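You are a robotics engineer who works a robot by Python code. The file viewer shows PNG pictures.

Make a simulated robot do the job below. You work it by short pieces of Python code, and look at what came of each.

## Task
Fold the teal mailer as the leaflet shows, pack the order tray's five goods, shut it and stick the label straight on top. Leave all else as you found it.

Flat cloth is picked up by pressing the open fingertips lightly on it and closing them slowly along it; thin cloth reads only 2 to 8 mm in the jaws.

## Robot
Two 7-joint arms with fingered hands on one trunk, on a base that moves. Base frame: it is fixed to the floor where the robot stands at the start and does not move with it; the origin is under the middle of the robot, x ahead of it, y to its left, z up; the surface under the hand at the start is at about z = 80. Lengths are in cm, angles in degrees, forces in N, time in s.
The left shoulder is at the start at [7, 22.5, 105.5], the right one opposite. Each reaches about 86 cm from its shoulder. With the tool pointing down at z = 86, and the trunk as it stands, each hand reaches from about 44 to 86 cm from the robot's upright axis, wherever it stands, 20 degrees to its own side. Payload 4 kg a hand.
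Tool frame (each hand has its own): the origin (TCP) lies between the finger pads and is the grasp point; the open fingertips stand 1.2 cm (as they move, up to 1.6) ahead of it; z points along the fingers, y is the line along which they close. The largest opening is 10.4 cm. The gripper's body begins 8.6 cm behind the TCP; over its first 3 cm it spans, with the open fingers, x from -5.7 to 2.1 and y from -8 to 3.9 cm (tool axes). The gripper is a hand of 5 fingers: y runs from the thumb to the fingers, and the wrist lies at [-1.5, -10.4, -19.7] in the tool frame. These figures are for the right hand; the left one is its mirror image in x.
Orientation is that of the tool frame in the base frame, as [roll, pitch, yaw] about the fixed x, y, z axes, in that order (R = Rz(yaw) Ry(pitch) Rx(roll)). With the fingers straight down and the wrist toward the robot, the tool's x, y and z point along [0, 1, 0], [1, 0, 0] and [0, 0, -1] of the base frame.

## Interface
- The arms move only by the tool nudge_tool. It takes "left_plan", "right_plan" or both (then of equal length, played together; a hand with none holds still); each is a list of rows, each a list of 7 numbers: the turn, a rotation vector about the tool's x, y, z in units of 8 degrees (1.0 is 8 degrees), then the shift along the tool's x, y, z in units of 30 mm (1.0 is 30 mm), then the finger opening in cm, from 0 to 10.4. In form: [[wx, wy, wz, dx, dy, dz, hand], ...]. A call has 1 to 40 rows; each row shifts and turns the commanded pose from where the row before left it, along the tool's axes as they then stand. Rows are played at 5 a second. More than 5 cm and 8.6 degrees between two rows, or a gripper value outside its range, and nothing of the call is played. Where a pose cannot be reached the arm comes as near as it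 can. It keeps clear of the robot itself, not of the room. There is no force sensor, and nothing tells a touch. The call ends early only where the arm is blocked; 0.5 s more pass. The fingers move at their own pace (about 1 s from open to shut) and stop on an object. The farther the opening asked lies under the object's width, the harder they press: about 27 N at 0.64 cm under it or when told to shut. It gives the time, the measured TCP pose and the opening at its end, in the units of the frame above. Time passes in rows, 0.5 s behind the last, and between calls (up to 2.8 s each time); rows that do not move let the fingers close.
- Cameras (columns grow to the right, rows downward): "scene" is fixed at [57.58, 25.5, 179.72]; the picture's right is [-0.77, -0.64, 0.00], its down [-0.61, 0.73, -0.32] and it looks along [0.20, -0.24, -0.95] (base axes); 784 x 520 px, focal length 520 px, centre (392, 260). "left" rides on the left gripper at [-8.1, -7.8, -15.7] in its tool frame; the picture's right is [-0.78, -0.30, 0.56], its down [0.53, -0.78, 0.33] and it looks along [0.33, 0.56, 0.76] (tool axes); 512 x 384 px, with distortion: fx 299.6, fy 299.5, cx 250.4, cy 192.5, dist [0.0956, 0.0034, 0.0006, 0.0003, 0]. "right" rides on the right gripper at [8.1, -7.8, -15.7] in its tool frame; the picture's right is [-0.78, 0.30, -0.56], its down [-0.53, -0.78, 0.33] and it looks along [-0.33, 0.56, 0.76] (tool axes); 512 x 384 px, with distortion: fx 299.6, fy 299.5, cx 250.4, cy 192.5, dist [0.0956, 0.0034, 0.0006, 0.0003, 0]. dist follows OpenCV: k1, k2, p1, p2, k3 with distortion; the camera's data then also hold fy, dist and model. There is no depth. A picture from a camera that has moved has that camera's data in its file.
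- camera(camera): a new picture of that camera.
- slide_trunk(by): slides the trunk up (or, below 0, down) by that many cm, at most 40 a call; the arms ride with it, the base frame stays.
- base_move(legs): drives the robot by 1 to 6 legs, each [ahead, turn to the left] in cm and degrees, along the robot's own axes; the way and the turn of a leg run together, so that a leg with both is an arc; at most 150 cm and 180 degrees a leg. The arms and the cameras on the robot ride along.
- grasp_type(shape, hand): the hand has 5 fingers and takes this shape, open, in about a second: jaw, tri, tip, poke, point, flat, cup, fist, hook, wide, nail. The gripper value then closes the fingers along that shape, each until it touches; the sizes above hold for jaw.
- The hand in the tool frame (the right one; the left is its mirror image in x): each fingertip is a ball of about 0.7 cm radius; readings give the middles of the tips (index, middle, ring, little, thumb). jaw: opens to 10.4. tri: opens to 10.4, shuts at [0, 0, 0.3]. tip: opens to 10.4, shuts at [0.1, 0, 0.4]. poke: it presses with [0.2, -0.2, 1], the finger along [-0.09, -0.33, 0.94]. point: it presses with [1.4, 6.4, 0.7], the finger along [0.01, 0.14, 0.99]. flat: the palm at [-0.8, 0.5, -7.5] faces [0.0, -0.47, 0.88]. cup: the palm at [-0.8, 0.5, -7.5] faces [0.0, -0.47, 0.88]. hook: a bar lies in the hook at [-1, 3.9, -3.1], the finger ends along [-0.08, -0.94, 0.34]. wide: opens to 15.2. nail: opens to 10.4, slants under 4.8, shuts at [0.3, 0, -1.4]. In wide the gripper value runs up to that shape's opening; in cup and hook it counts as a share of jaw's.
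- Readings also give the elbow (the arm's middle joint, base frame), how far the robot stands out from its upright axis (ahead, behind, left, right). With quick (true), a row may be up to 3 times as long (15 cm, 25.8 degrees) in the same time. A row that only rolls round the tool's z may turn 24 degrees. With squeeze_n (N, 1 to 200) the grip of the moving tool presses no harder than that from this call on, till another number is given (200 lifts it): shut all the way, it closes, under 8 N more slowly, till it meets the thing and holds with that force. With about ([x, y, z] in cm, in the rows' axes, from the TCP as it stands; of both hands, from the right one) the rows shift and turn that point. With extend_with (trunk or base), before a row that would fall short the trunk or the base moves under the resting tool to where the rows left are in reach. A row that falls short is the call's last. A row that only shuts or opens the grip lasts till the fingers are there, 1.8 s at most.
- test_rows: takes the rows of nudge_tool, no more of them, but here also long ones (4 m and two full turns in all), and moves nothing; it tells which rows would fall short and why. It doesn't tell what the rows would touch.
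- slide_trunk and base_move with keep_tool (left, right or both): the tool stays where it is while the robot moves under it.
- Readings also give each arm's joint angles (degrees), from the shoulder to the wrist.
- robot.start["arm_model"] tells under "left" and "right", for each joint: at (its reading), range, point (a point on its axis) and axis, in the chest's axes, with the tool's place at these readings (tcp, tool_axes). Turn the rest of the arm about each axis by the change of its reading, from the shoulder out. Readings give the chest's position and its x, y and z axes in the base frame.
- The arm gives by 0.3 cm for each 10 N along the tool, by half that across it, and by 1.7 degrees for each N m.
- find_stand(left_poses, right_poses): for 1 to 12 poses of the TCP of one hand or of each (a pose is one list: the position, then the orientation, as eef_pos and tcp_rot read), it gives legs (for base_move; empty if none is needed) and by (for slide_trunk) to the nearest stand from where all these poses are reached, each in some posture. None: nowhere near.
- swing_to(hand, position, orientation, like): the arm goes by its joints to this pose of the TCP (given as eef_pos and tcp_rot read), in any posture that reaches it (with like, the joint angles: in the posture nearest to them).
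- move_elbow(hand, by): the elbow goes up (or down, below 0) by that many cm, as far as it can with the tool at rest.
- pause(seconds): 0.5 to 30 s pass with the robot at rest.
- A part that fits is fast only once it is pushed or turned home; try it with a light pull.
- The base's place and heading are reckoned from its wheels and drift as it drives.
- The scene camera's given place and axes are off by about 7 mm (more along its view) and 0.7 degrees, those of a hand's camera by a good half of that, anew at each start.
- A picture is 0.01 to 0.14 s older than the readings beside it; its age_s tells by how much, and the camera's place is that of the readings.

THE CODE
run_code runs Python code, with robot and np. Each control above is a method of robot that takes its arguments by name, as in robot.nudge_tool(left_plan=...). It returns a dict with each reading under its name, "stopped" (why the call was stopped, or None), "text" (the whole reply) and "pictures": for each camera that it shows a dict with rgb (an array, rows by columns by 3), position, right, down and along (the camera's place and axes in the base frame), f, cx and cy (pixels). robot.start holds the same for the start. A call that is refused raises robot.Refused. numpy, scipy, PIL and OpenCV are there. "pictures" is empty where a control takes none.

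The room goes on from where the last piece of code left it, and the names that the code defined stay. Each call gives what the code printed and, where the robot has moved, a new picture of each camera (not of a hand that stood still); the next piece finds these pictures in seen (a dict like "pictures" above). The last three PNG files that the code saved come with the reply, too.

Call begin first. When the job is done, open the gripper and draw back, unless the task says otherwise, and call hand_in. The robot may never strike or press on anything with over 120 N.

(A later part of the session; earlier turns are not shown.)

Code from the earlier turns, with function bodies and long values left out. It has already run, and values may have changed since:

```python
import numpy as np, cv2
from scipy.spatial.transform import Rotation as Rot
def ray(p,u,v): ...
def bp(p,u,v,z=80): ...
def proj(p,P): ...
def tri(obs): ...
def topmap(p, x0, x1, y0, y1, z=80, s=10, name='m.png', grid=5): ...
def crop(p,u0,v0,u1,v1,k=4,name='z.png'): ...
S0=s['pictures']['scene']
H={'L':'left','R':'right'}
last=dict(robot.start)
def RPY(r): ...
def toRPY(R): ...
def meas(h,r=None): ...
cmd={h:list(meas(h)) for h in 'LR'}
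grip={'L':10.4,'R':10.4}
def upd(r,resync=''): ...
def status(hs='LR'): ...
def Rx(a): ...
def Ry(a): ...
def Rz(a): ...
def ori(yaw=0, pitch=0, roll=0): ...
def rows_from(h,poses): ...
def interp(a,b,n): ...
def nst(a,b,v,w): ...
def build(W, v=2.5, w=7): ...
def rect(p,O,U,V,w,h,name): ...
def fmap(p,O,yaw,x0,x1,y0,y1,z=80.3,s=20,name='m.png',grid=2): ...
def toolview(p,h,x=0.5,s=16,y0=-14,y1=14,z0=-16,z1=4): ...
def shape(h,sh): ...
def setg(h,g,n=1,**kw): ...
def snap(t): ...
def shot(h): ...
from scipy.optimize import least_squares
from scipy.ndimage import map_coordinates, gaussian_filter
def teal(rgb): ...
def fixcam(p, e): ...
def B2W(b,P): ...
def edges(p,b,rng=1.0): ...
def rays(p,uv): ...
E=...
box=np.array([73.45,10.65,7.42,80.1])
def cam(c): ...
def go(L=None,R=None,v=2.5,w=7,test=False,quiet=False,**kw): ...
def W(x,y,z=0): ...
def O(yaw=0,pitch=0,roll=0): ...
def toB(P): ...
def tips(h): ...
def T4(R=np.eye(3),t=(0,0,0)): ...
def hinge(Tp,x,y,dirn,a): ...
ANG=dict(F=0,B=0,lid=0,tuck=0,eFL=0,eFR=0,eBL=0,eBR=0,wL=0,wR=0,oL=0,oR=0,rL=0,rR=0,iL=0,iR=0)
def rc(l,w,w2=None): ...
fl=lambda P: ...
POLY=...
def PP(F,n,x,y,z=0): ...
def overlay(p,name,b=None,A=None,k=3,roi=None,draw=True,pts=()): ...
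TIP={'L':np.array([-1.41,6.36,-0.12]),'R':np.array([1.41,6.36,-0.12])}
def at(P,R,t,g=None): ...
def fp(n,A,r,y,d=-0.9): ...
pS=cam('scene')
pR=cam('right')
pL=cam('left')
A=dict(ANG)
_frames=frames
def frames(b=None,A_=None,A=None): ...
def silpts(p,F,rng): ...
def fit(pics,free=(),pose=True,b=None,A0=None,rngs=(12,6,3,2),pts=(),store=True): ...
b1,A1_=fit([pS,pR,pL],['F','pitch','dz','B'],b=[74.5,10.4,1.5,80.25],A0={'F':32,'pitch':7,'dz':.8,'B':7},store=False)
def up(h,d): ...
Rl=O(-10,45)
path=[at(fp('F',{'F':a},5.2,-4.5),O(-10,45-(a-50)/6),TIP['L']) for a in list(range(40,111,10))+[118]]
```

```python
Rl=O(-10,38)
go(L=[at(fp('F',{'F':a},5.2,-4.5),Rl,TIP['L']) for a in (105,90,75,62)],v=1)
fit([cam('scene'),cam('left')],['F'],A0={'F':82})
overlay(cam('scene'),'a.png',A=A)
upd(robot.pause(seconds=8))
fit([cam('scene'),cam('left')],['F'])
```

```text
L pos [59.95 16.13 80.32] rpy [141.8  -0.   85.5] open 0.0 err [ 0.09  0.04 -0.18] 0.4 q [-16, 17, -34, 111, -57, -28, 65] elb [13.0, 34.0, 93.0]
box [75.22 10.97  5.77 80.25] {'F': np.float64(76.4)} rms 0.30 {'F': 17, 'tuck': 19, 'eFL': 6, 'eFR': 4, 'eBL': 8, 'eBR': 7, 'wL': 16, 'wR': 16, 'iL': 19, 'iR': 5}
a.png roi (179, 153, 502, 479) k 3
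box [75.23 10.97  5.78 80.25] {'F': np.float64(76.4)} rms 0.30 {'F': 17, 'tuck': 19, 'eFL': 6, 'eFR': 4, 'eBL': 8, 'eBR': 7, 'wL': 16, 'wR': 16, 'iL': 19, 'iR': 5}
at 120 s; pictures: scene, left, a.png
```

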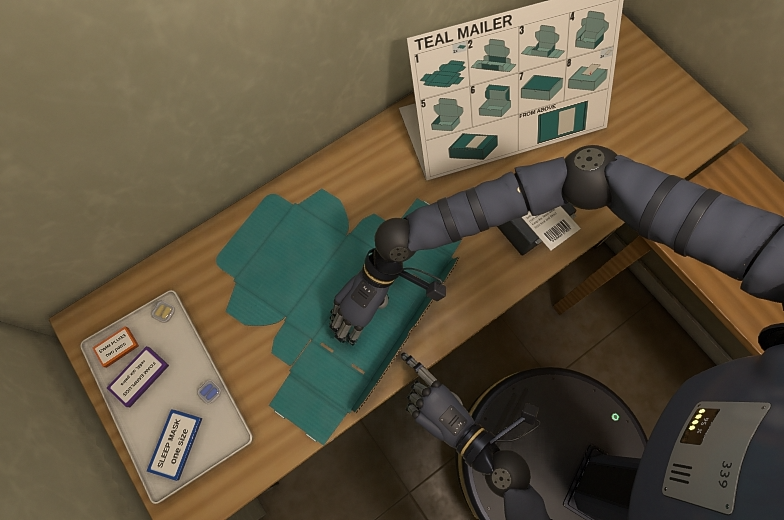

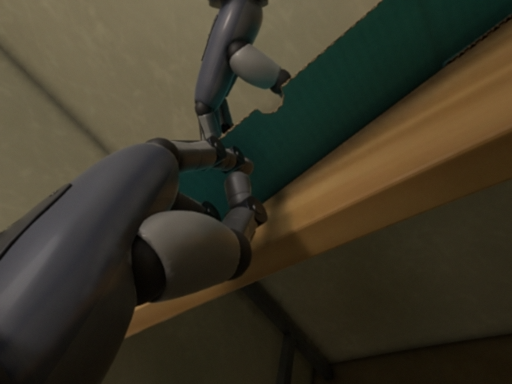

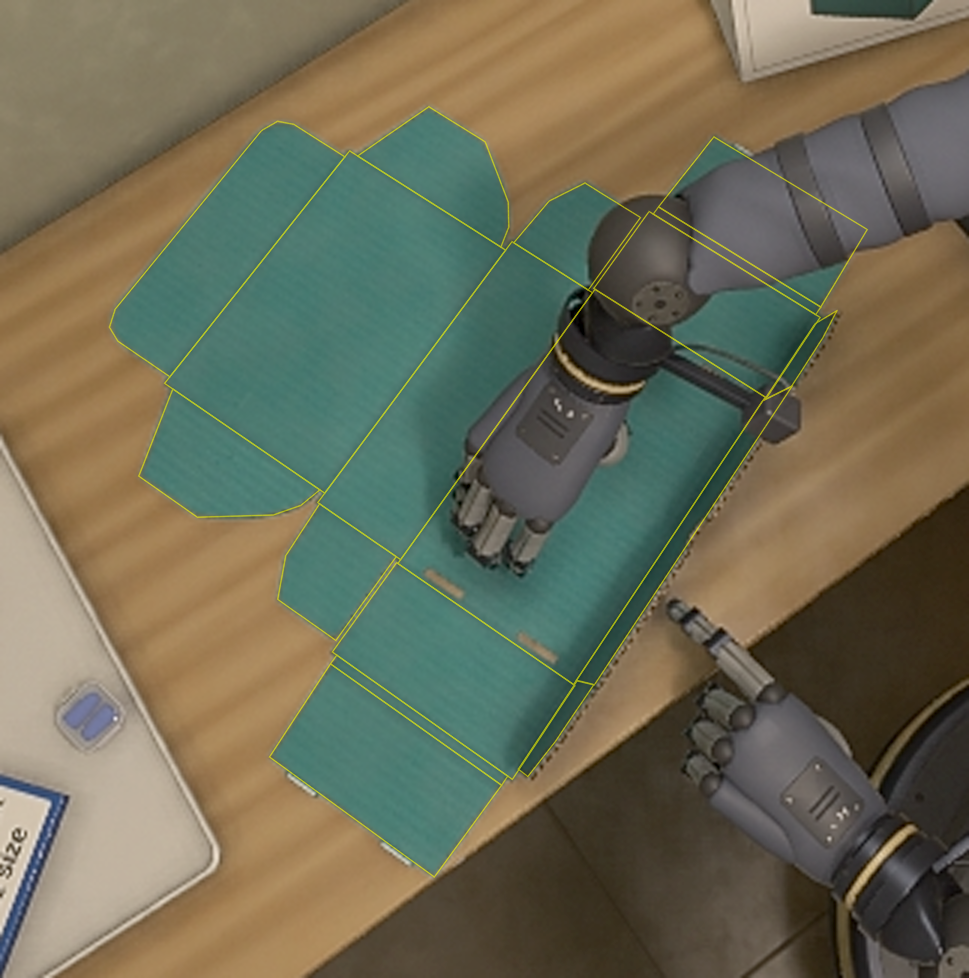

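```python
def hold(h,x,y,yaw,g=8.0,z=0.55,lift=2.5):
    go(**{h:[up(h,1.0),up(h,lift),(W(x,y,lift+0.6),O(yaw,0),g)]},v=1.2,quiet=True)
    go(**{h:(W(x,y,z),)},v=0.7)
hold('R',1.5,2,84)
path=[at(fp('F',{'F':a},5.2,-4.5),O(-10,45-(a-50)/4),TIP['L']) for a in list(range(70,131,10))+[136]]
if go(L=path,test=True): go(L=path,v=0.8)
overlay(cam('scene'),'b.png',A={'F':136})
go(L=[at(fp('F',{'F':a},5.2,-4.5),O(-10,30),TIP['L']) for a in (120,105,90,75)],v=1)
fit([cam('scene'),cam('left')],['F'],A0={'F':88})
overlay(cam('scene'),'a.png',A=A)
```

```text
R pos [76.63 13.38 81.4 ] rpy [179.5   0.1 179.6] open 7.81 err [0.11 0.27 0.6 ] 0.5 q [67, 13, -90, 54, 106, -46, -55] elb [58.0, -19.0, 111.0]
every row is in reach
L pos [65.41 16.65 81.77] rpy [156.   -0.2  85. ] open 0.0 err [-0.01 -0.19 -0.18] 0.9 q [4, 22, -42, 112, -20, -50, 45] elb [24.0, 38.0, 93.0]
b.png roi (179, 153, 502, 479) k 3
L pos [60.45 16.3  81.52] rpy [150.1  -0.3  85.3] open 0.0 err [ 0.01  0.02 -0.33] 0.6 q [-8, 23, -40, 117, -35, -42, 52] elb [17.0, 38.0, 93.0]
box [75.99 11.    6.5  80.25] {'F': np.float64(88.0)} rms 0.79 {'floor': 7, 'F': 15, 'tuck': 31, 'eFL': 8, 'eFR': 8, 'eBL': 8, 'eBR': 6, 'wL': 15, 'wR': 16, 'iL': 14, 'oR': 5, 'iR': 5}
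a.png roi (176, 151, 498, 477) k 3
at 128 s; pictures: scene, right, left, b.png, a.png
```

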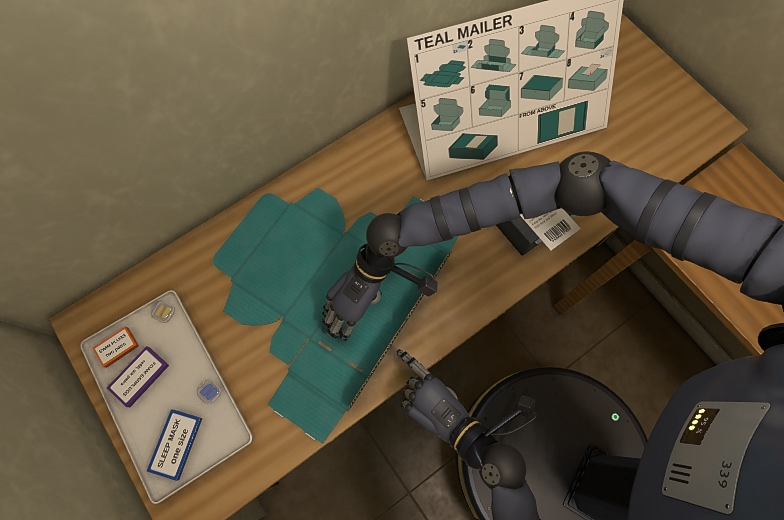

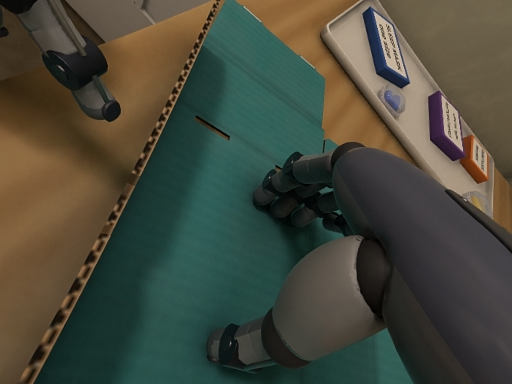

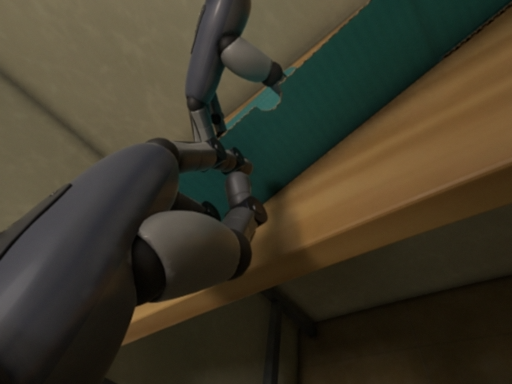

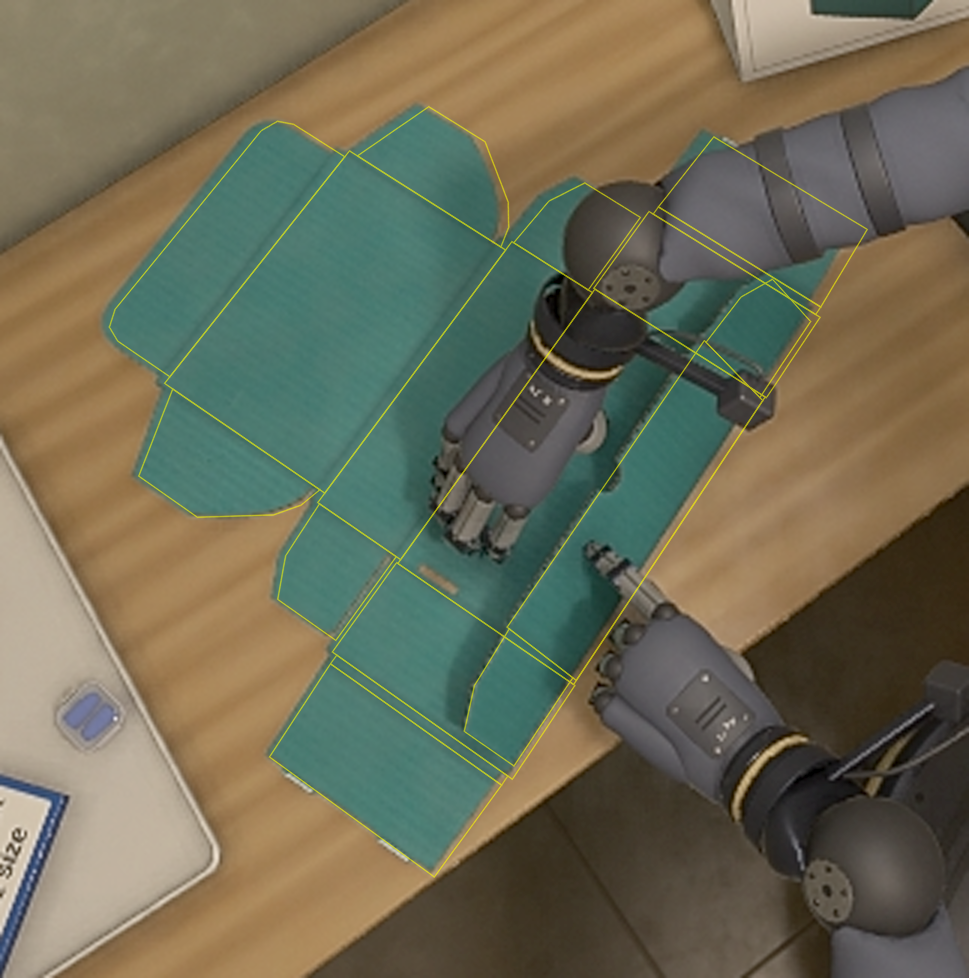

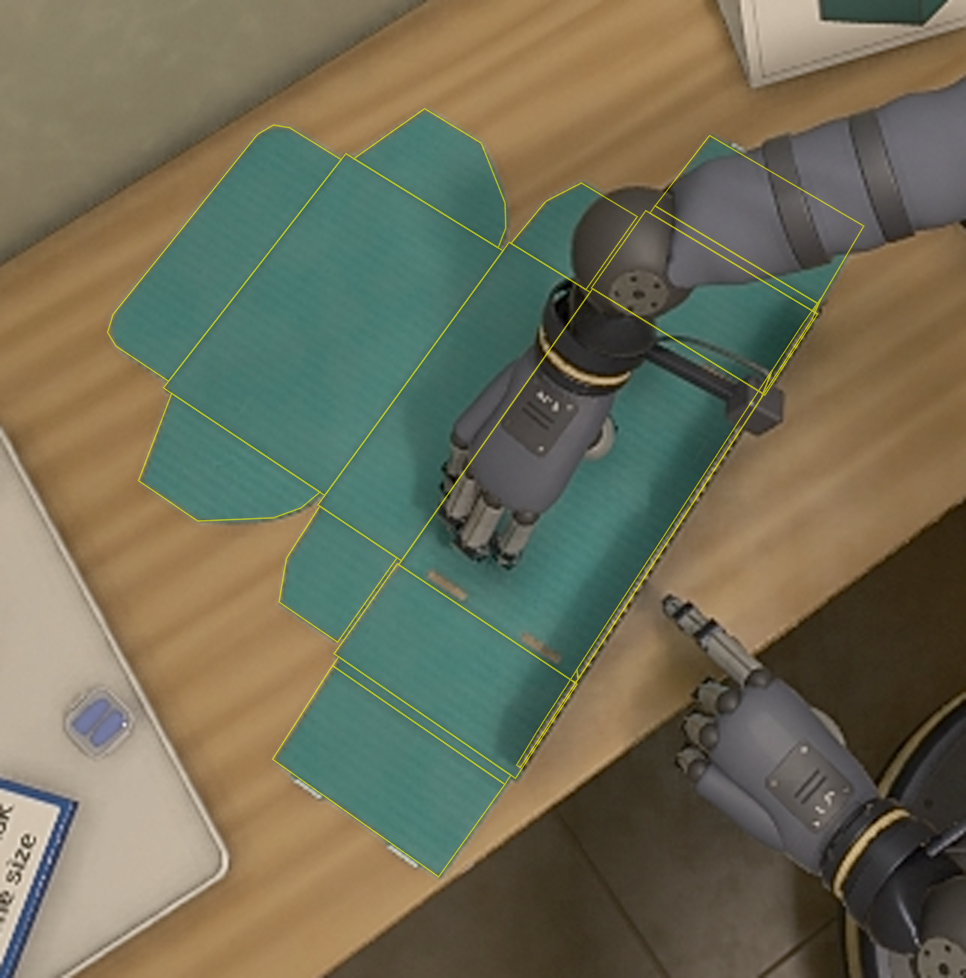

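```python
path=[at(W(-13,10,9),O(-10,30),TIP['L']),at(W(-4,20,14),O(-20,10),TIP['L'])]
if go(L=path,test=True): go(L=path)
go(R=(cmd['R'][0]+[0,0,0.15],))
go(R=(cmd['R'][0]+[-3.7,0,0],),v=0.5)
fit([cam('scene')],[],b=box+[-3.5,0,0,0])
overlay(cam('scene'),'a.png',A=A)
print(bp(S0,556,305,0),bp(S0,620,255,40))
```

```text
every row is in reach
L pos [64.31 33.04 92.93] rpy [170.1  -0.5  76. ] open 0.0 err [ 0.27 -0.14 -0.18] 0.7 q [23, 58, -35, 122, 40, -55, 28] elb [26.0, 55.0, 107.0]
R pos [76.79 13.26 81.35] rpy [179.4   0.3 179.5] open 7.69 err [0.27 0.15 0.4 ] 0.7 q [67, 13, -90, 54, 106, -46, -55] elb [58.0, -19.0, 110.0]
R pos [73.25 13.32 81.33] rpy [179.5   0.2 179.2] open 7.66 err [0.43 0.21 0.38] 0.8 q [67, 18, -93, 66, 100, -42, -45] elb [58.0, -22.0, 111.0]
box [76.25 11.01  6.47 80.25] {} rms 0.76 {'floor': 18, 'F': 19, 'tuck': 19, 'eFL': 5, 'eFR': 5, 'eBL': 3, 'eBR': 5, 'wL': 7, 'wR': 11, 'oL': 5, 'iL': 5, 'oR': 5, 'iR': 3}
a.png roi (175, 151, 497, 476) k 3
[ 40.69 -44.82   0.  ] [ 38.72 -52.93  40.  ]
at 133 s; pictures: scene, right, left, a.png
```

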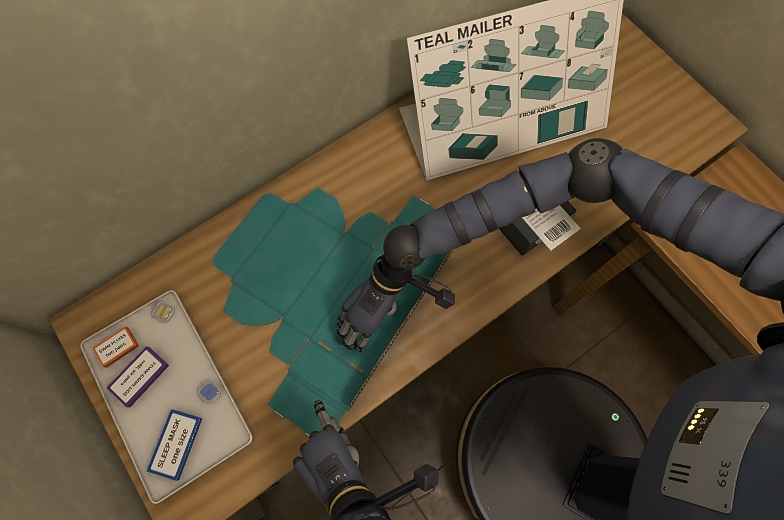

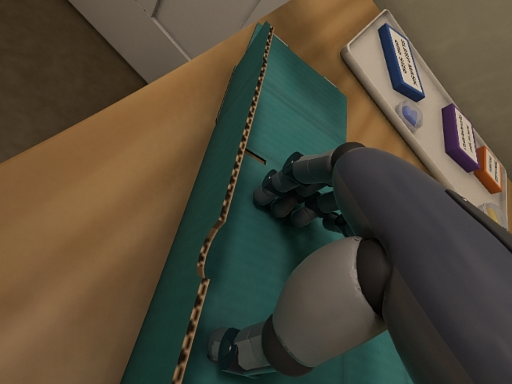

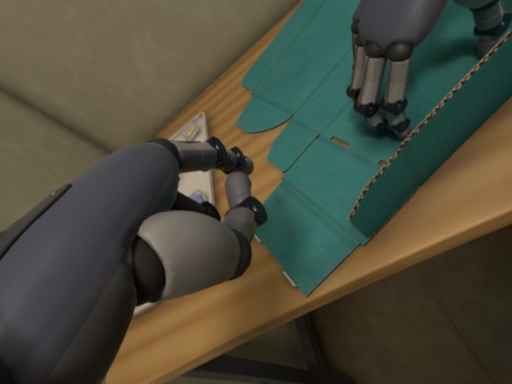

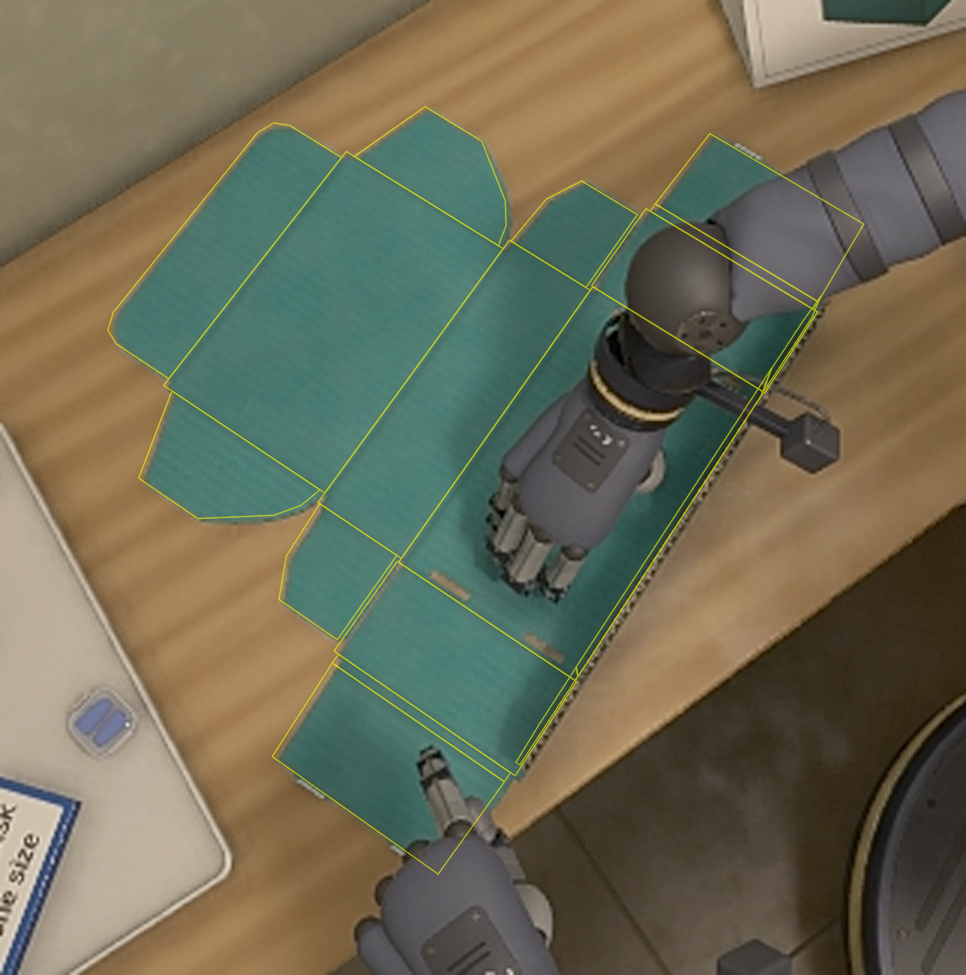

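```python
fit([cam('scene'),cam('left')],['F'],b=box+[-.2,0,0,0],rngs=(3,2,2))
go(R=[(W(-3.2,1,1.7),O(88,0))],v=0.7)
go(R=[(W(-8.6,1,1.7),O(88,0))],v=0.6)
fit([cam('scene'),cam('left')],['F'],b=box+[-3.5,-.4,0,0])
overlay(cam('scene'),'a.png',A=A)
```

```text
box [75.82 10.94  6.6  80.25] {'F': np.float64(88.0)} rms 0.27 {'tuck': 35, 'eBL': 15, 'eBR': 8, 'wL': 31, 'wR': 16, 'iL': 25, 'iR': 9, 'floor': 7, 'F': 7, 'oL': 5}
R pos [72.76 11.62 82.1 ] rpy [ 179.8    0.1 -175.3] open 7.68 err [0.23 0.05 0.15] 0.2 q [67, 20, -91, 68, 102, -46, -51] elb [58.0, -23.0, 111.0]
R pos [67.46 10.98 81.96] rpy [ 179.8    0.1 -175.4] open 7.68 err [0.29 0.04 0.01] 0.2 q [68, 26, -96, 83, 95, -40, -39] elb [58.0, -26.0, 112.0]
box [73.45 10.79  7.94 80.25] {'F': np.float64(85.1)} rms 0.30 {'F': 7, 'tuck': 35, 'eFL': 13, 'eBL': 15, 'eBR': 8, 'wL': 31, 'wR': 16, 'oL': 10, 'iL': 29, 'iR': 9, 'floor': 3}
a.png roi (184, 159, 506, 487) k 3
at 136 s; pictures: scene, right, a.png
```

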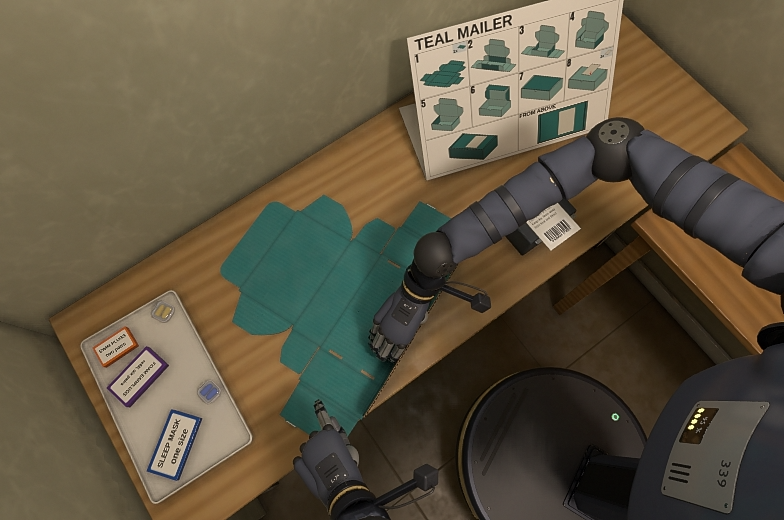

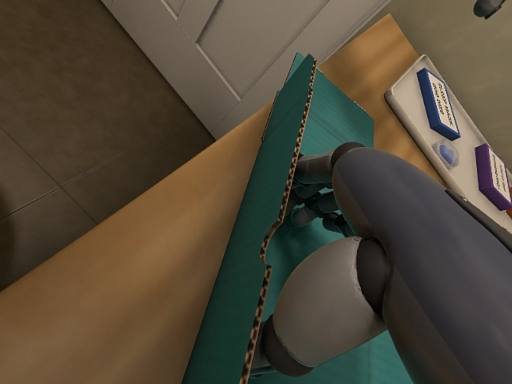

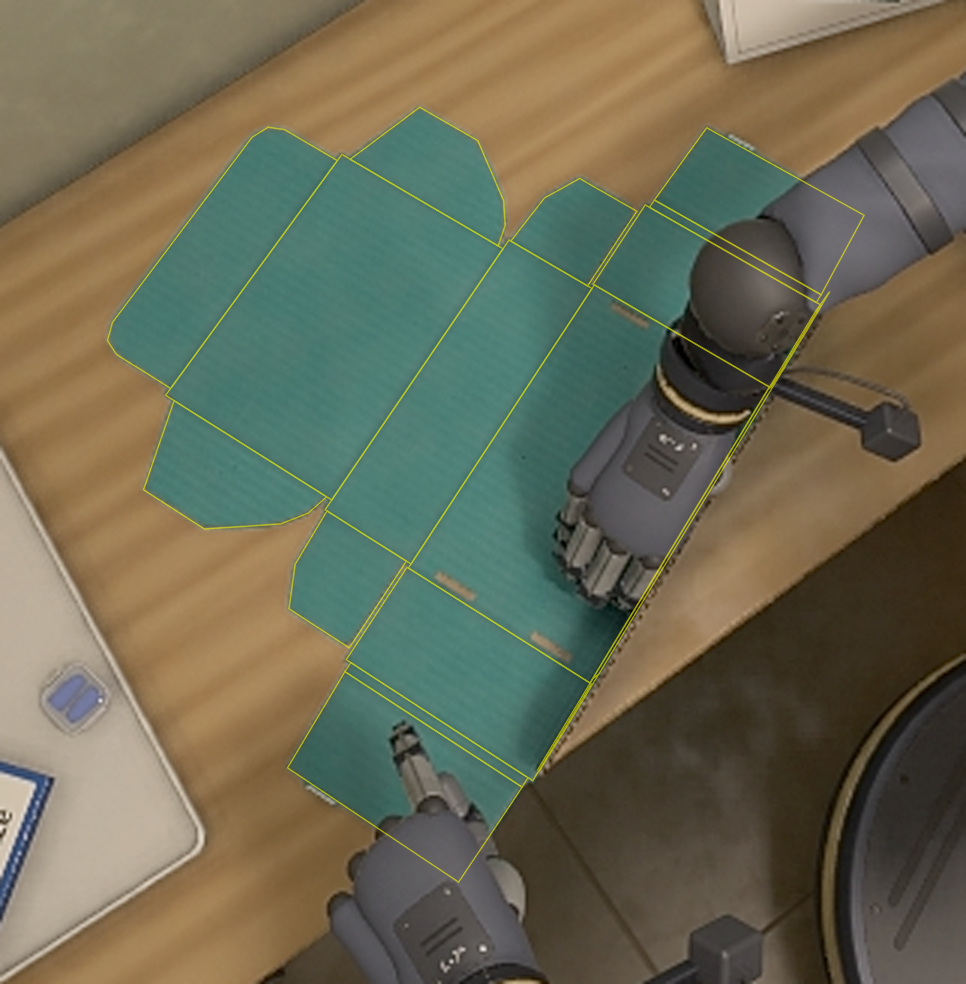

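```python
go(R=[(W(-2,1,2),None),(W(-2,0,14),None),(W(-2,-12,18),O(20,10))],L=[None,None,(W(-2,20,18),O(-20,10))])
def pl(t): return [*map(float,t[0]),*map(float,toRPY(t[1]))]
LP=[(W(19,12,0),O(-55,8)),at(W(22,14,4),O(-85,25),TIP['L']),at(W(12,9,8),O(-95,25),TIP['L']),at(W(3,9,5),O(-80,15),TIP['L'])]
RP=[(W(0,3,1),O(84,0)),(W(-6,5,0),O(10,0))]
r=robot.find_stand(left_poses=[pl(t) for t in LP],right_poses=[pl(t) for t in RP]); print(r['text'])
```

```text
L pos [68.81 30.32 97.98] rpy [170.1  -0.3  77.6] open 0.0 err [ 0.1  -0.01 -0.27] 0.5 q [35, 49, -37, 118, 41, -68, 28] elb [32.0, 52.0, 106.0]
R pos [73.18 -1.3  98.42] rpy [170.1   0.1 117.9] open 7.68 err [0.05 0.07 0.17] 0.1 q [78, 51, -90, 119, 38, -58, 63] elb [53.0, -39.0, 119.0]
legs: [[0.0, 14.0], [30.92, 0.0], [0.0, -14.0]]
by: 0.0
at 140 s; pictures: scene, right, left
```

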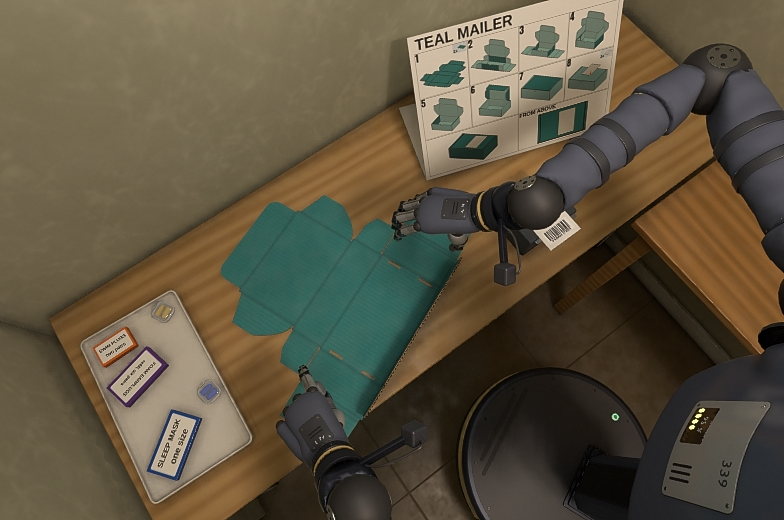

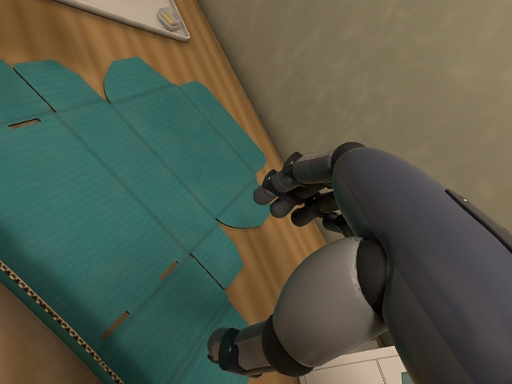

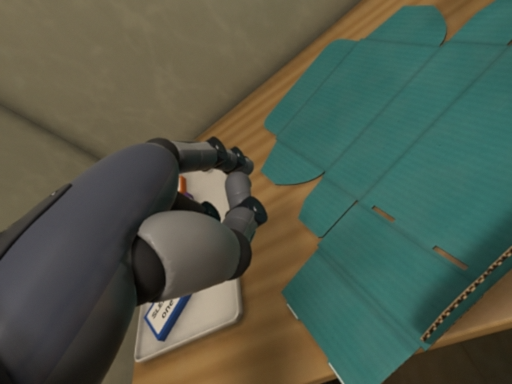

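```python
AM=robot.start['arm_model']
def chest():
    return np.array(last['chest position'],float),np.array(last['chest axes'],float).T
def fk(h,q,ch=None):
    m=AM[H[h]]; c,C=ch or chest(); R=np.eye(3);t=np.zeros(3);pts=[];axs=[]
    for i in range(7):
        a=np.array(m['axis'][i]);a=a/np.linalg.norm(a);p=np.array(m['point'][i])
        pts.append(C@(R@p+t)+c);axs.append(C@R@a)
        Q=Rot.from_rotvec(a*np.radians(q[i]-m['at'][i])).as_matrix(); t=R@(p-Q@p)+t;R=R@Q
    return C@(R@m['tcp']+t)+c,C@R@np.array(m['tool_axes']).T,np.array(pts),np.array(axs)
def ik(h,P,Rd,q0,ch=None,it=60):
    rg=np.array(AM[H[h]]['range']);q=np.array(q0,float)
    for _ in range(it):
        p,R,pts,axs=fk(h,q,ch); e=np.r_[P-p,20*Rot.from_matrix(Rd@R.T).as_rotvec()]
        if np.linalg.norm(e)<0.03: break
        J=np.vstack([np.cross(axs,p-pts).T,20*axs.T]); e=e*min(1,8/np.linalg.norm(e))
        wv=np.ones(7)
        for k in range(2):
            dq=wv*(J.T@np.linalg.solve((J*wv)@J.T+2*np.eye(6),e))
            blk=((q+np.degrees(dq)>rg[:,1])|(q+np.degrees(dq)<rg[:,0])); wv[blk]=0.01
        q=np.clip(q+np.degrees(dq),rg[:,0],rg[:,1])
    p,R,pts,axs=fk(h,q,ch)
    return q,np.linalg.norm(np.r_[P-p,20*Rot.from_matrix(Rd@R.T).as_rotvec()]),pts
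def qnow(h): return np.array(last[H[h]+'_joint angles'],float)
for h in 'LR':
    p,R,pts,_=fk(h,qnow(h)); print(p-meas(h)[0],pts[[1,3,5]],np.linalg.norm(pts[3]-pts[1]),np.linalg.norm(pts[5]-pts[3]))
def trystand(x,y,hd,z,LP=(),RP=()):
    ch=(np.array([x,y,z]),Rz(hd)); print('stand',x,y,hd,z)
    for h,PS in (('L',LP),('R',RP)):
        q=qnow(h)
        for t in PS:
            q,e,pts=ik(h,t[0],t[1],q,ch); print(' ',h,'err %.1f'%e,np.round(q).astype(int),'elb',np.round(pts[3]),'wr',np.round(pts[5]))
LP=[(W(19,12,0),O(-55,8)),at(W(18,14,4),O(-70,25),TIP['L']),at(W(12,9,8),O(-95,25),TIP['L']),at(W(3,9,5),O(-80,15),TIP['L'])]
for st in [(32,10,5,115),(34,14,0,118),(36,14,-5,120)]: trystand(*st,LP,RP)
```

```text
[-0.06 -0.06 -0.06] [[ 21.29  26.54 123.64]
 [ 32.08  52.38 106.07]
 [ 55.7   34.59 115.56]] 33.0587189716946 31.059653796456182
[-0.06 -0.14 -0.01] [[ 27.76 -17.99 123.64]
 [ 53.   -38.82 118.85]
 [ 61.69  -9.13 116.04]] 33.069537472081585 31.0652095800013
stand 32 10 5 115
  L err 0.0 [ 45  34 -52  88  65 -53 -16] elb [56. 52. 96.] wr [83. 36. 98.]
  L err 0.0 [ 37  45 -42  82 108 -51 -65] elb [51. 57. 96.] wr [81. 49. 95.]
  L err 0.0 [ 47  37 -45  77 113 -73 -75] elb [56. 54. 98.] wr [86. 45. 99.]
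  L err 0.0 [ 35  56 -50 114  93 -49 -42] elb [ 47.  61. 100.] wr [ 71.  41. 100.]
  R err 0.0 [  86   32 -112  111   85  -32  -10] elb [ 71. -25. 112.] wr [ 75.   3. 101.]
  R err 0.0 [ 59  20 -97 129  19 -98  92] elb [ 69. -19.  98.] wr [ 57.  10. 100.]
stand 34 14 0 118
  L err 0.0 [ 38  38 -51  95  57 -49  -7] elb [59. 55. 98.] wr [83. 36. 98.]
  L err 0.0 [ 31  53 -47  91 112 -38 -65] elb [ 53.  62. 100.] wr [81. 49. 95.]
  L err 0.0 [ 41  45 -49  87 116 -61 -74] elb [ 58.  59. 100.] wr [86. 45. 99.]
  L err 0.0 [ 34  61 -59 120  85 -36 -34] elb [ 51.  65. 104.] wr [ 71.  41. 100.]
  R err 0.0 [  86   31 -117  111   85  -28  -15] elb [ 70. -24. 115.] wr [ 75.   3. 101.]
  R err 0.0 [ 50  23 -97 130  10 -94  85] elb [ 65. -20.  98.] wr [ 57.  10. 100.]
stand 36 14 -5 120
  L err 0.0 [ 30  46 -49 101  53 -44  -1] elb [ 60.  57. 100.] wr [83. 36. 98.]
  L err 0.0 [ 24  63 -50  96 125 -29 -76] elb [ 55.  64. 105.] wr [81. 49. 95.]
  L err 0.0 [ 36  56 -52  93 123 -53 -79] elb [ 60.  61. 105.] wr [86. 45. 99.]
  L err 0.0 [ 32  71 -67 124  82 -24 -31] elb [ 55.  66. 110.] wr [ 71.  41. 100.]
  R err 0.0 [  85   23 -121  108   84  -25  -15] elb [ 71. -23. 116.] wr [ 75.   3. 101.]
  R err 0.0 [  48   19 -100  127    7  -92   83] elb [ 63. -20.  98.] wr [ 57.  10. 100.]
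at 140 s; pictures: none, as the robot has not moved
```

```python
TS=[np.eye(3),np.zeros(3)]
def cam(c):
    p=fixcam(robot.camera(camera=c)['pictures'][c],E[c[0].upper()])
    if c=='scene':
        p['position']=TS[0]@p['position']+TS[1]
        for k in('right','down','along'): p[k]=TS[0]@p[k]
    return p
def register(bs,bh):
    R=Rz(bh[2]-bs[2]); t=np.array([bh[0],bh[1],0])-R@[bs[0],bs[1],0]
    TS[0],TS[1]=R@TS[0],R@TS[1]+t; box[:]=bh; print('scene shift',bh-bs)
def drive(x,y,hd):
    x0,y0,h0=last['robot x, y, heading']; d=np.hypot(x-x0,y-y0); a=np.degrees(np.arctan2(y-y0,x-x0))
    t=(a-h0+180)%360-180
    if abs(t)>90: t=(t+360)%360-180; d=-d
    legs=[[0,float(t)],[float(d),0],[0,float(hd-h0-t)]] if abs(d)>0.5 else [[0,float(hd-h0)]]
    print(legs); r=upd(robot.base_move(legs=legs),'LR'); print(last['robot x, y, heading'],last['chest position']); status(); return r
drive(32,8,5)
upd(robot.slide_trunk(by=-5),'LR')
go(L=(W(4,20,18),O(-30,5)),R=(W(6,-10,18),O(35,5)))
bs,_=fit([cam('scene')],[],store=False); bh,_=fit([cam('left'),cam('right')],[],store=False)
register(bs,bh)
```

```text
[[0, 10.08251691453603], [15.235859017462717, 0], [0, -13.48251691453603]]
[32.34, 8.37, 5.0] [32.29, 8.19, 123.69]
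L pos [85.01 31.56 98.09] rpy [170.   -0.3  73.8] open 0.0 err [0. 0. 0.] 0.0 q [35, 49, -37, 118, 41, -68, 28] elb [50.0, 56.0, 106.0]
R pos [87.39 -0.15 98.59] rpy [170.1   0.1 114.2] open 7.68 err [0. 0. 0.] 0.0 q [78, 51, -90, 119, 38, -58, 63] elb [65.0, -36.0, 119.0]
L pos [74.83 31.28 98.12] rpy [174.8   0.   68. ] open 0.0 err [ 0.18  0.13 -0.13] 0.2 q [34, 60, -31, 137, 55, -77, 32] elb [46.0, 60.0, 105.0]
R pos [80.74  1.85 98.06] rpy [174.8   0.2 133.1] open 7.68 err [-0.03  0.13 -0.19] 0.3 q [85, 54, -89, 127, 59, -56, 43] elb [64.0, -37.0, 117.0]
box [73.27 10.79  7.84 80.25] {} rms 0.49 {'floor': 12, 'F': 38, 'tuck': 19, 'eFL': 11, 'eFR': 13, 'eBL': 3, 'eBR': 4, 'wL': 16, 'wR': 9, 'oL': 3, 'iL': 3, 'oR': 5, 'iR': 5}
box [73.45 10.89  7.87 80.25] {} rms 0.40 {'tuck': 32, 'eBL': 16, 'eBR': 8, 'wL': 32, 'wR': 31, 'iL': 10}
scene shift [0.18 0.1  0.03 0.  ]
at 146 s; pictures: scene, right, left
```

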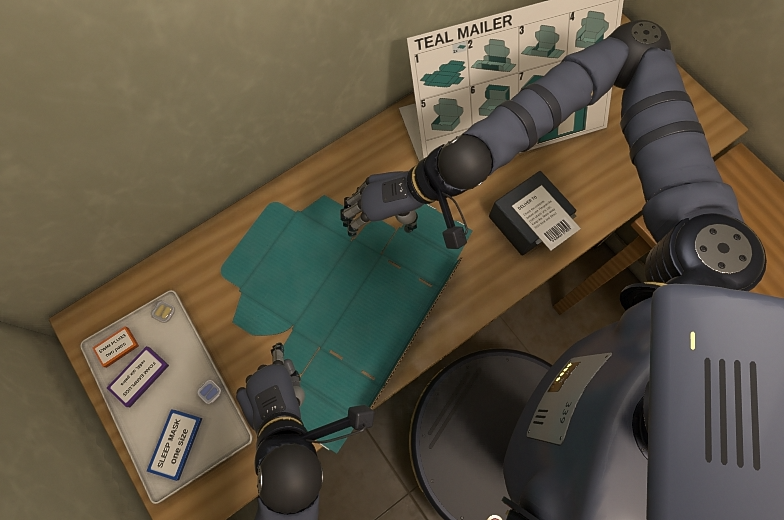

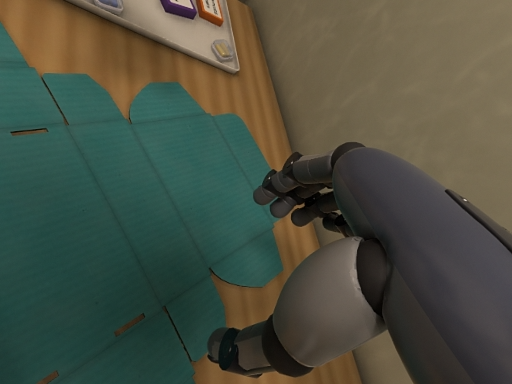

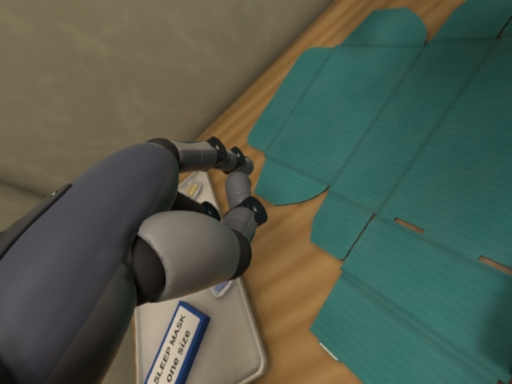

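```python
shape('R','flat'); shape('L','nail'); setg('L',4.6); upd(robot.pause(seconds=1))
print(grip,last['right_opening'],last['right_fingertips'],last['left_opening'],last['left_fingertips'])
FT=np.array(last['right_fingertips'])
Rr=O(8,-6)
print(FT@Rr.T)
path=[at(W(4,3,12),Rr,FT[1]),at(W(3.6,4,2.5),Rr,FT[1])]
if go(R=path,test=True): go(R=path)
print(toB(tips('R')))
```

```text
{'L': np.float64(4.6), 'R': 9.59} 9.59 [[1.28, 9.6, -2.5], [-1.1, 10.62, -1.85], [-3.25, 9.7, -2.39], [-5.34, 7.23, -3.26], [4.05, 5.66, -4.68]] 4.58 [[-0.21, 3.04, -1.48], [0.92, -0.4, -4.69], [2.43, -0.69, -5.46], [3.54, -0.84, -6.21], [-0.09, -3.1, -1.54]]
[[ 9.08  3.91  1.48]
 [10.65  1.88  0.73]
 [10.41 -0.42  1.36]
 [ 8.7  -3.08  2.49]
 [ 4.78  5.57  4.06]]
every row is in reach
R pos [65.81 13.62 81.97] rpy [-174.     0.1  105.8] open 9.59 err [-0.01  0.16 -0.05] 0.1 q [68, 15, -106, 125, 30, -93, 103] elb [71.0, -18.0, 106.0]
[[ 2.35  6.38  3.2 ]
 [ 3.61  4.15  2.45]
 [ 3.06  1.9   3.09]
 [ 1.   -0.49  4.22]
 [-1.69  8.62  5.78]]
at 153 s; pictures: scene, right, left
```

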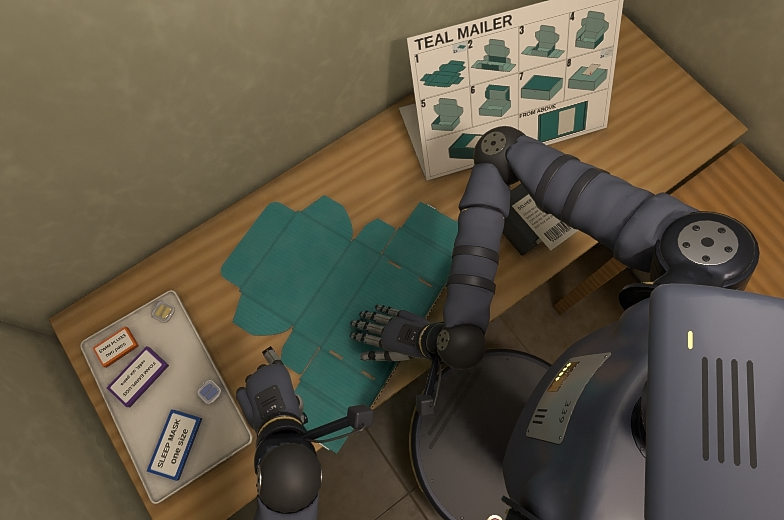

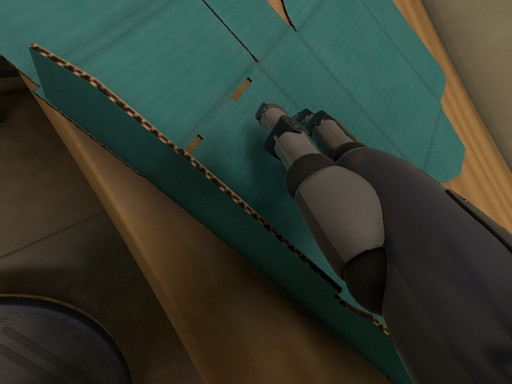

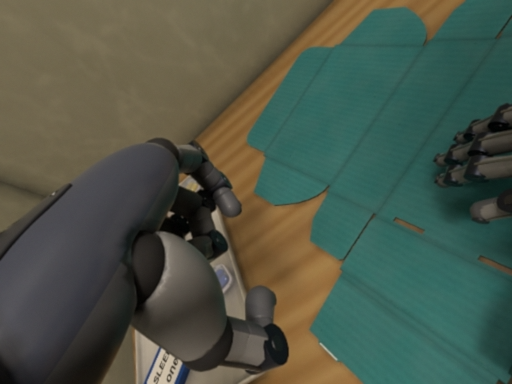

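```python
for z in [1.0,0.6,0.2,-0.2,-0.6]:
    go(R=at(W(3.6,4,z),Rr,FT[1]),v=0.7,quiet=True); print(z,meas('R')[0]-cmd['R'][0],toB(tips('R'))[:,2],last['right_fingertips'][:3])
fit([cam('scene'),cam('left')],['F'],rngs=(4,2))
overlay(cam('right'),'a.png',A=A,k=2)
```

```text
1.0 [ 0.12  0.12 -0.14] [1.61 0.86 1.5  2.63 4.19] [[1.28, 9.6, -2.5], [-1.1, 10.62, -1.85], [-3.25, 9.7, -2.39]]
0.6 [-0.09  0.13  0.03] [1.42 0.77 1.3  2.41 3.98] [[1.28, 9.6, -2.5], [-1.11, 10.74, -1.97], [-3.25, 9.7, -2.39]]
0.2 [-0.09  0.05 -0.06] [0.96 0.51 0.84 1.95 3.52] [[1.28, 9.6, -2.5], [-1.06, 10.89, -2.17], [-3.25, 9.7, -2.39]]
-0.2 [0.02 0.14 0.14] [0.9  0.62 0.77 1.83 3.56] [[1.28, 9.6, -2.5], [-1.08, 10.88, -2.33], [-3.25, 9.7, -2.39]]
-0.6 [0.01 0.27 0.29] [0.79 0.52 0.66 1.7  3.23] [[1.28, 9.6, -2.5], [-1.08, 10.88, -2.33], [-3.25, 9.7, -2.39]]
box [73.56 10.89  7.96 80.25] {'F': np.float64(79.6)} rms 0.27 {'F': 6, 'tuck': 38, 'eFL': 4, 'eBL': 14, 'eBR': 12, 'wL': 32, 'wR': 32, 'iL': 12, 'iR': 13}
a.png roi (0, 0, 512, 384) k 2
at 157 s; pictures: scene, right, a.png
```

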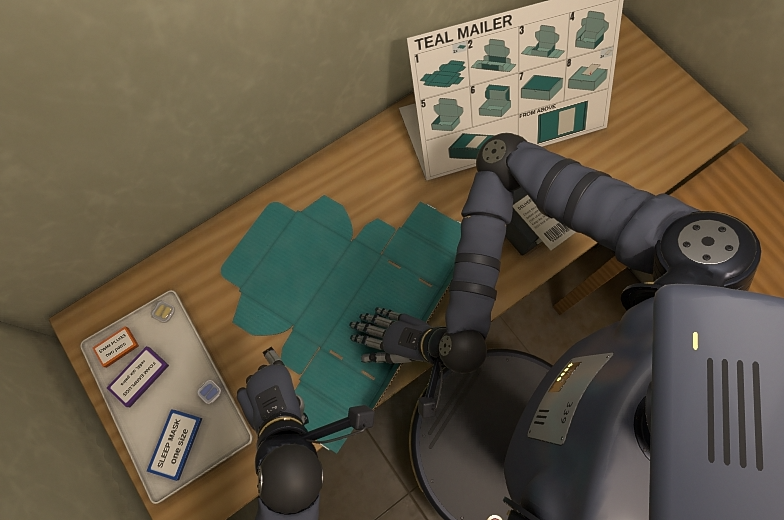

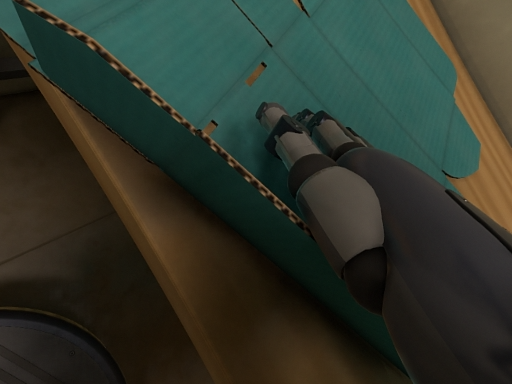

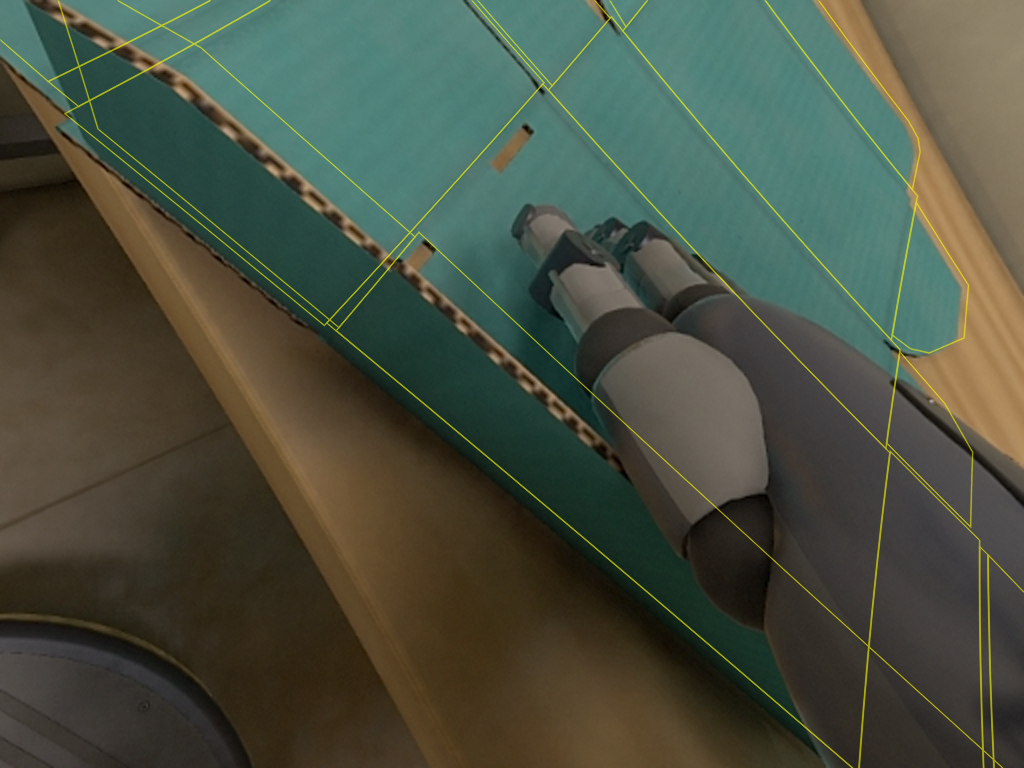

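```python
def edge_angle(p,n,key,uvs,r=6.7,lo=0,hi=180,seg=None):
    best=[]
    for a in np.arange(lo,hi,1.):
        F=frames(A={**A,key:a}); s0,s1=seg or ((r,-11),(r,11))
        u=proj(p,np.linspace(PP(F,n,*s0,-0.1),PP(F,n,*s1,-0.1),120))
        best.append((sum(np.linalg.norm(u-np.array(x),axis=1).min() for x in uvs),a))
    return min(best)
print(edge_angle(cam('right'),'F','F',[(200,135),(300,222)]))
Rr=O(8,-17)
go(R=[up('R',1.6),at(W(3.8,4,1.2),Rr,FT[1]),at(W(3.8,4,-0.6),Rr,FT[1])],v=0.8,w=4)
print(toB(tips('R')))
overlay(cam('right'),'a.png',A={**A,'F':85},k=2)
```

```text
(np.float64(3.137863107463854), np.float64(75.0))
R pos [66.24 13.66 81.21] rpy [-164.9    0.   105.8] open 9.59 err [0.05 0.16 0.22] 1.9 q [68, 16, -102, 119, 41, -88, 96] elb [71.0, -18.0, 106.0]
[[ 2.78  6.38  0.87]
 [ 4.51  4.15  0.51]
 [ 3.47  1.9   0.74]
 [ 1.79 -0.56  2.24]
 [-0.79  8.58  4.04]]
a.png roi (0, 0, 512, 384) k 2
at 159 s; pictures: scene, right, a.png
```

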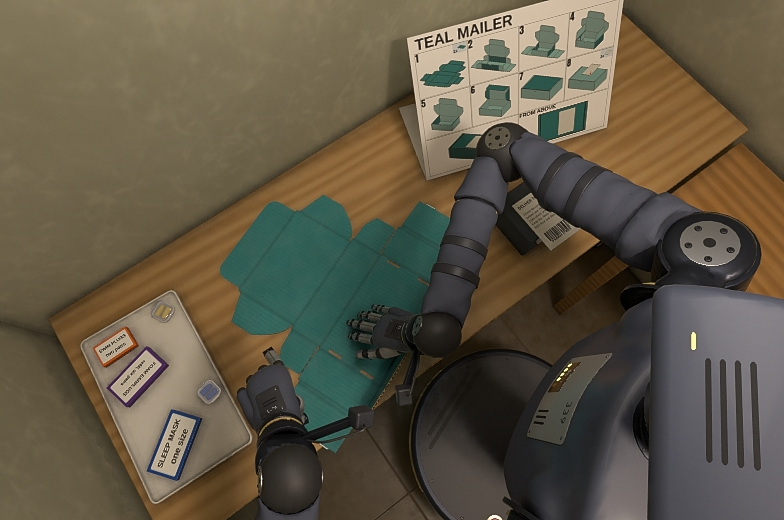

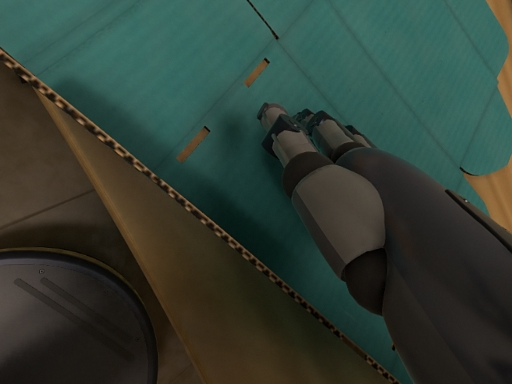

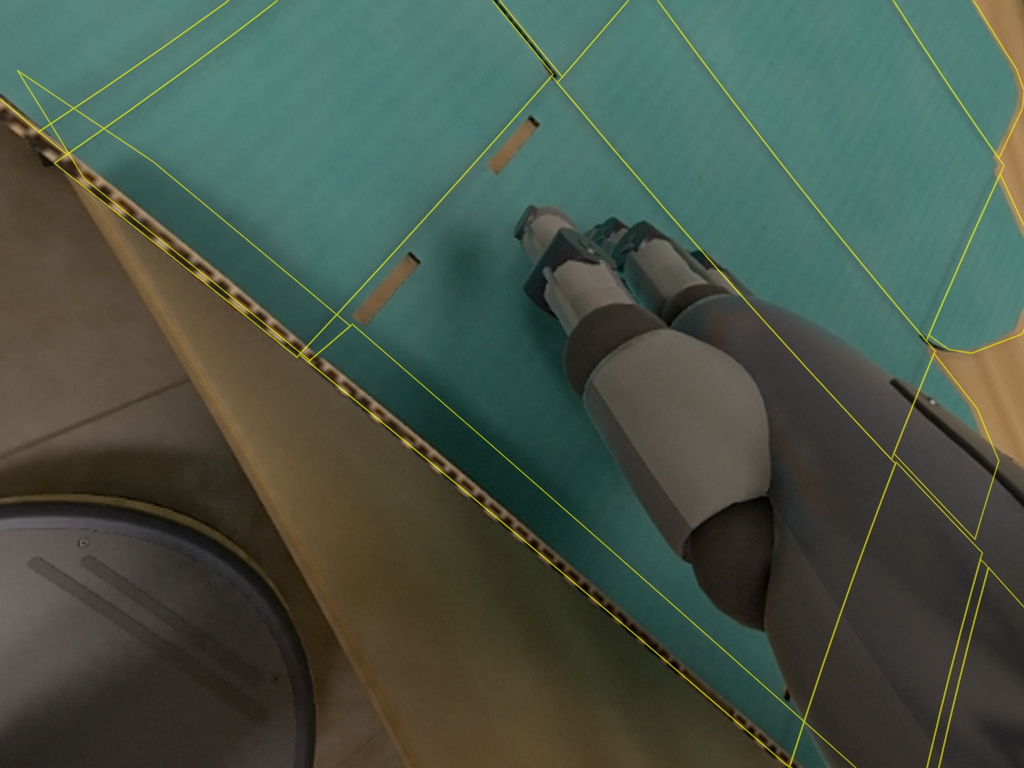

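```python
A['F']=75
TN=np.array([-0.09,-3.1,-1.54])
Rl=O(-85,5)
path=[at(W(18,19,10),O(-70,5),TN),at(W(20.6,17.8,1.5),Rl,TN)]
if go(L=path,test=True): go(L=path)
for z in [0.9,0.7,0.5,0.3,0.1]:
    go(L=at(W(20.6,17.8,z),Rl,TN),v=0.5,quiet=True); print(z,meas('L')[0]-cmd['L'][0],toB(tips('L'))[[0,4]].ravel(),last['left_fingertips'][4])
```

```text
every row is in reach
L pos [92.22 28.17 80.33] rpy [174.9   0.3  13. ] open 4.58 err [-0.09 -0.08 -0.16] 0.3 q [50, 26, -44, 59, 86, -73, -69] elb [61.0, 46.0, 100.0]
0.9 [-0.02 -0.   -0.12] [20.99 11.69  1.26 20.58 17.8   0.78] [-0.09, -3.1, -1.54]
0.7 [-0.18 -0.12 -0.02] [20.82 11.59  1.16 20.4  17.7   0.68] [-0.09, -3.1, -1.54]
0.5 [-0.01  0.04  0.08] [21.01 11.73  1.05 20.58 17.83  0.59] [-0.09, -3.1, -1.54]
0.3 [0.02 0.03 0.27] [21.04 11.71  1.03 20.61 17.82  0.59] [-0.09, -3.1, -1.54]
0.1 [0.01 0.02 0.46] [21.03 11.7   1.02 20.6  17.81  0.58] [-0.09, -3.1, -1.54]
at 165 s; pictures: scene, right, left
```

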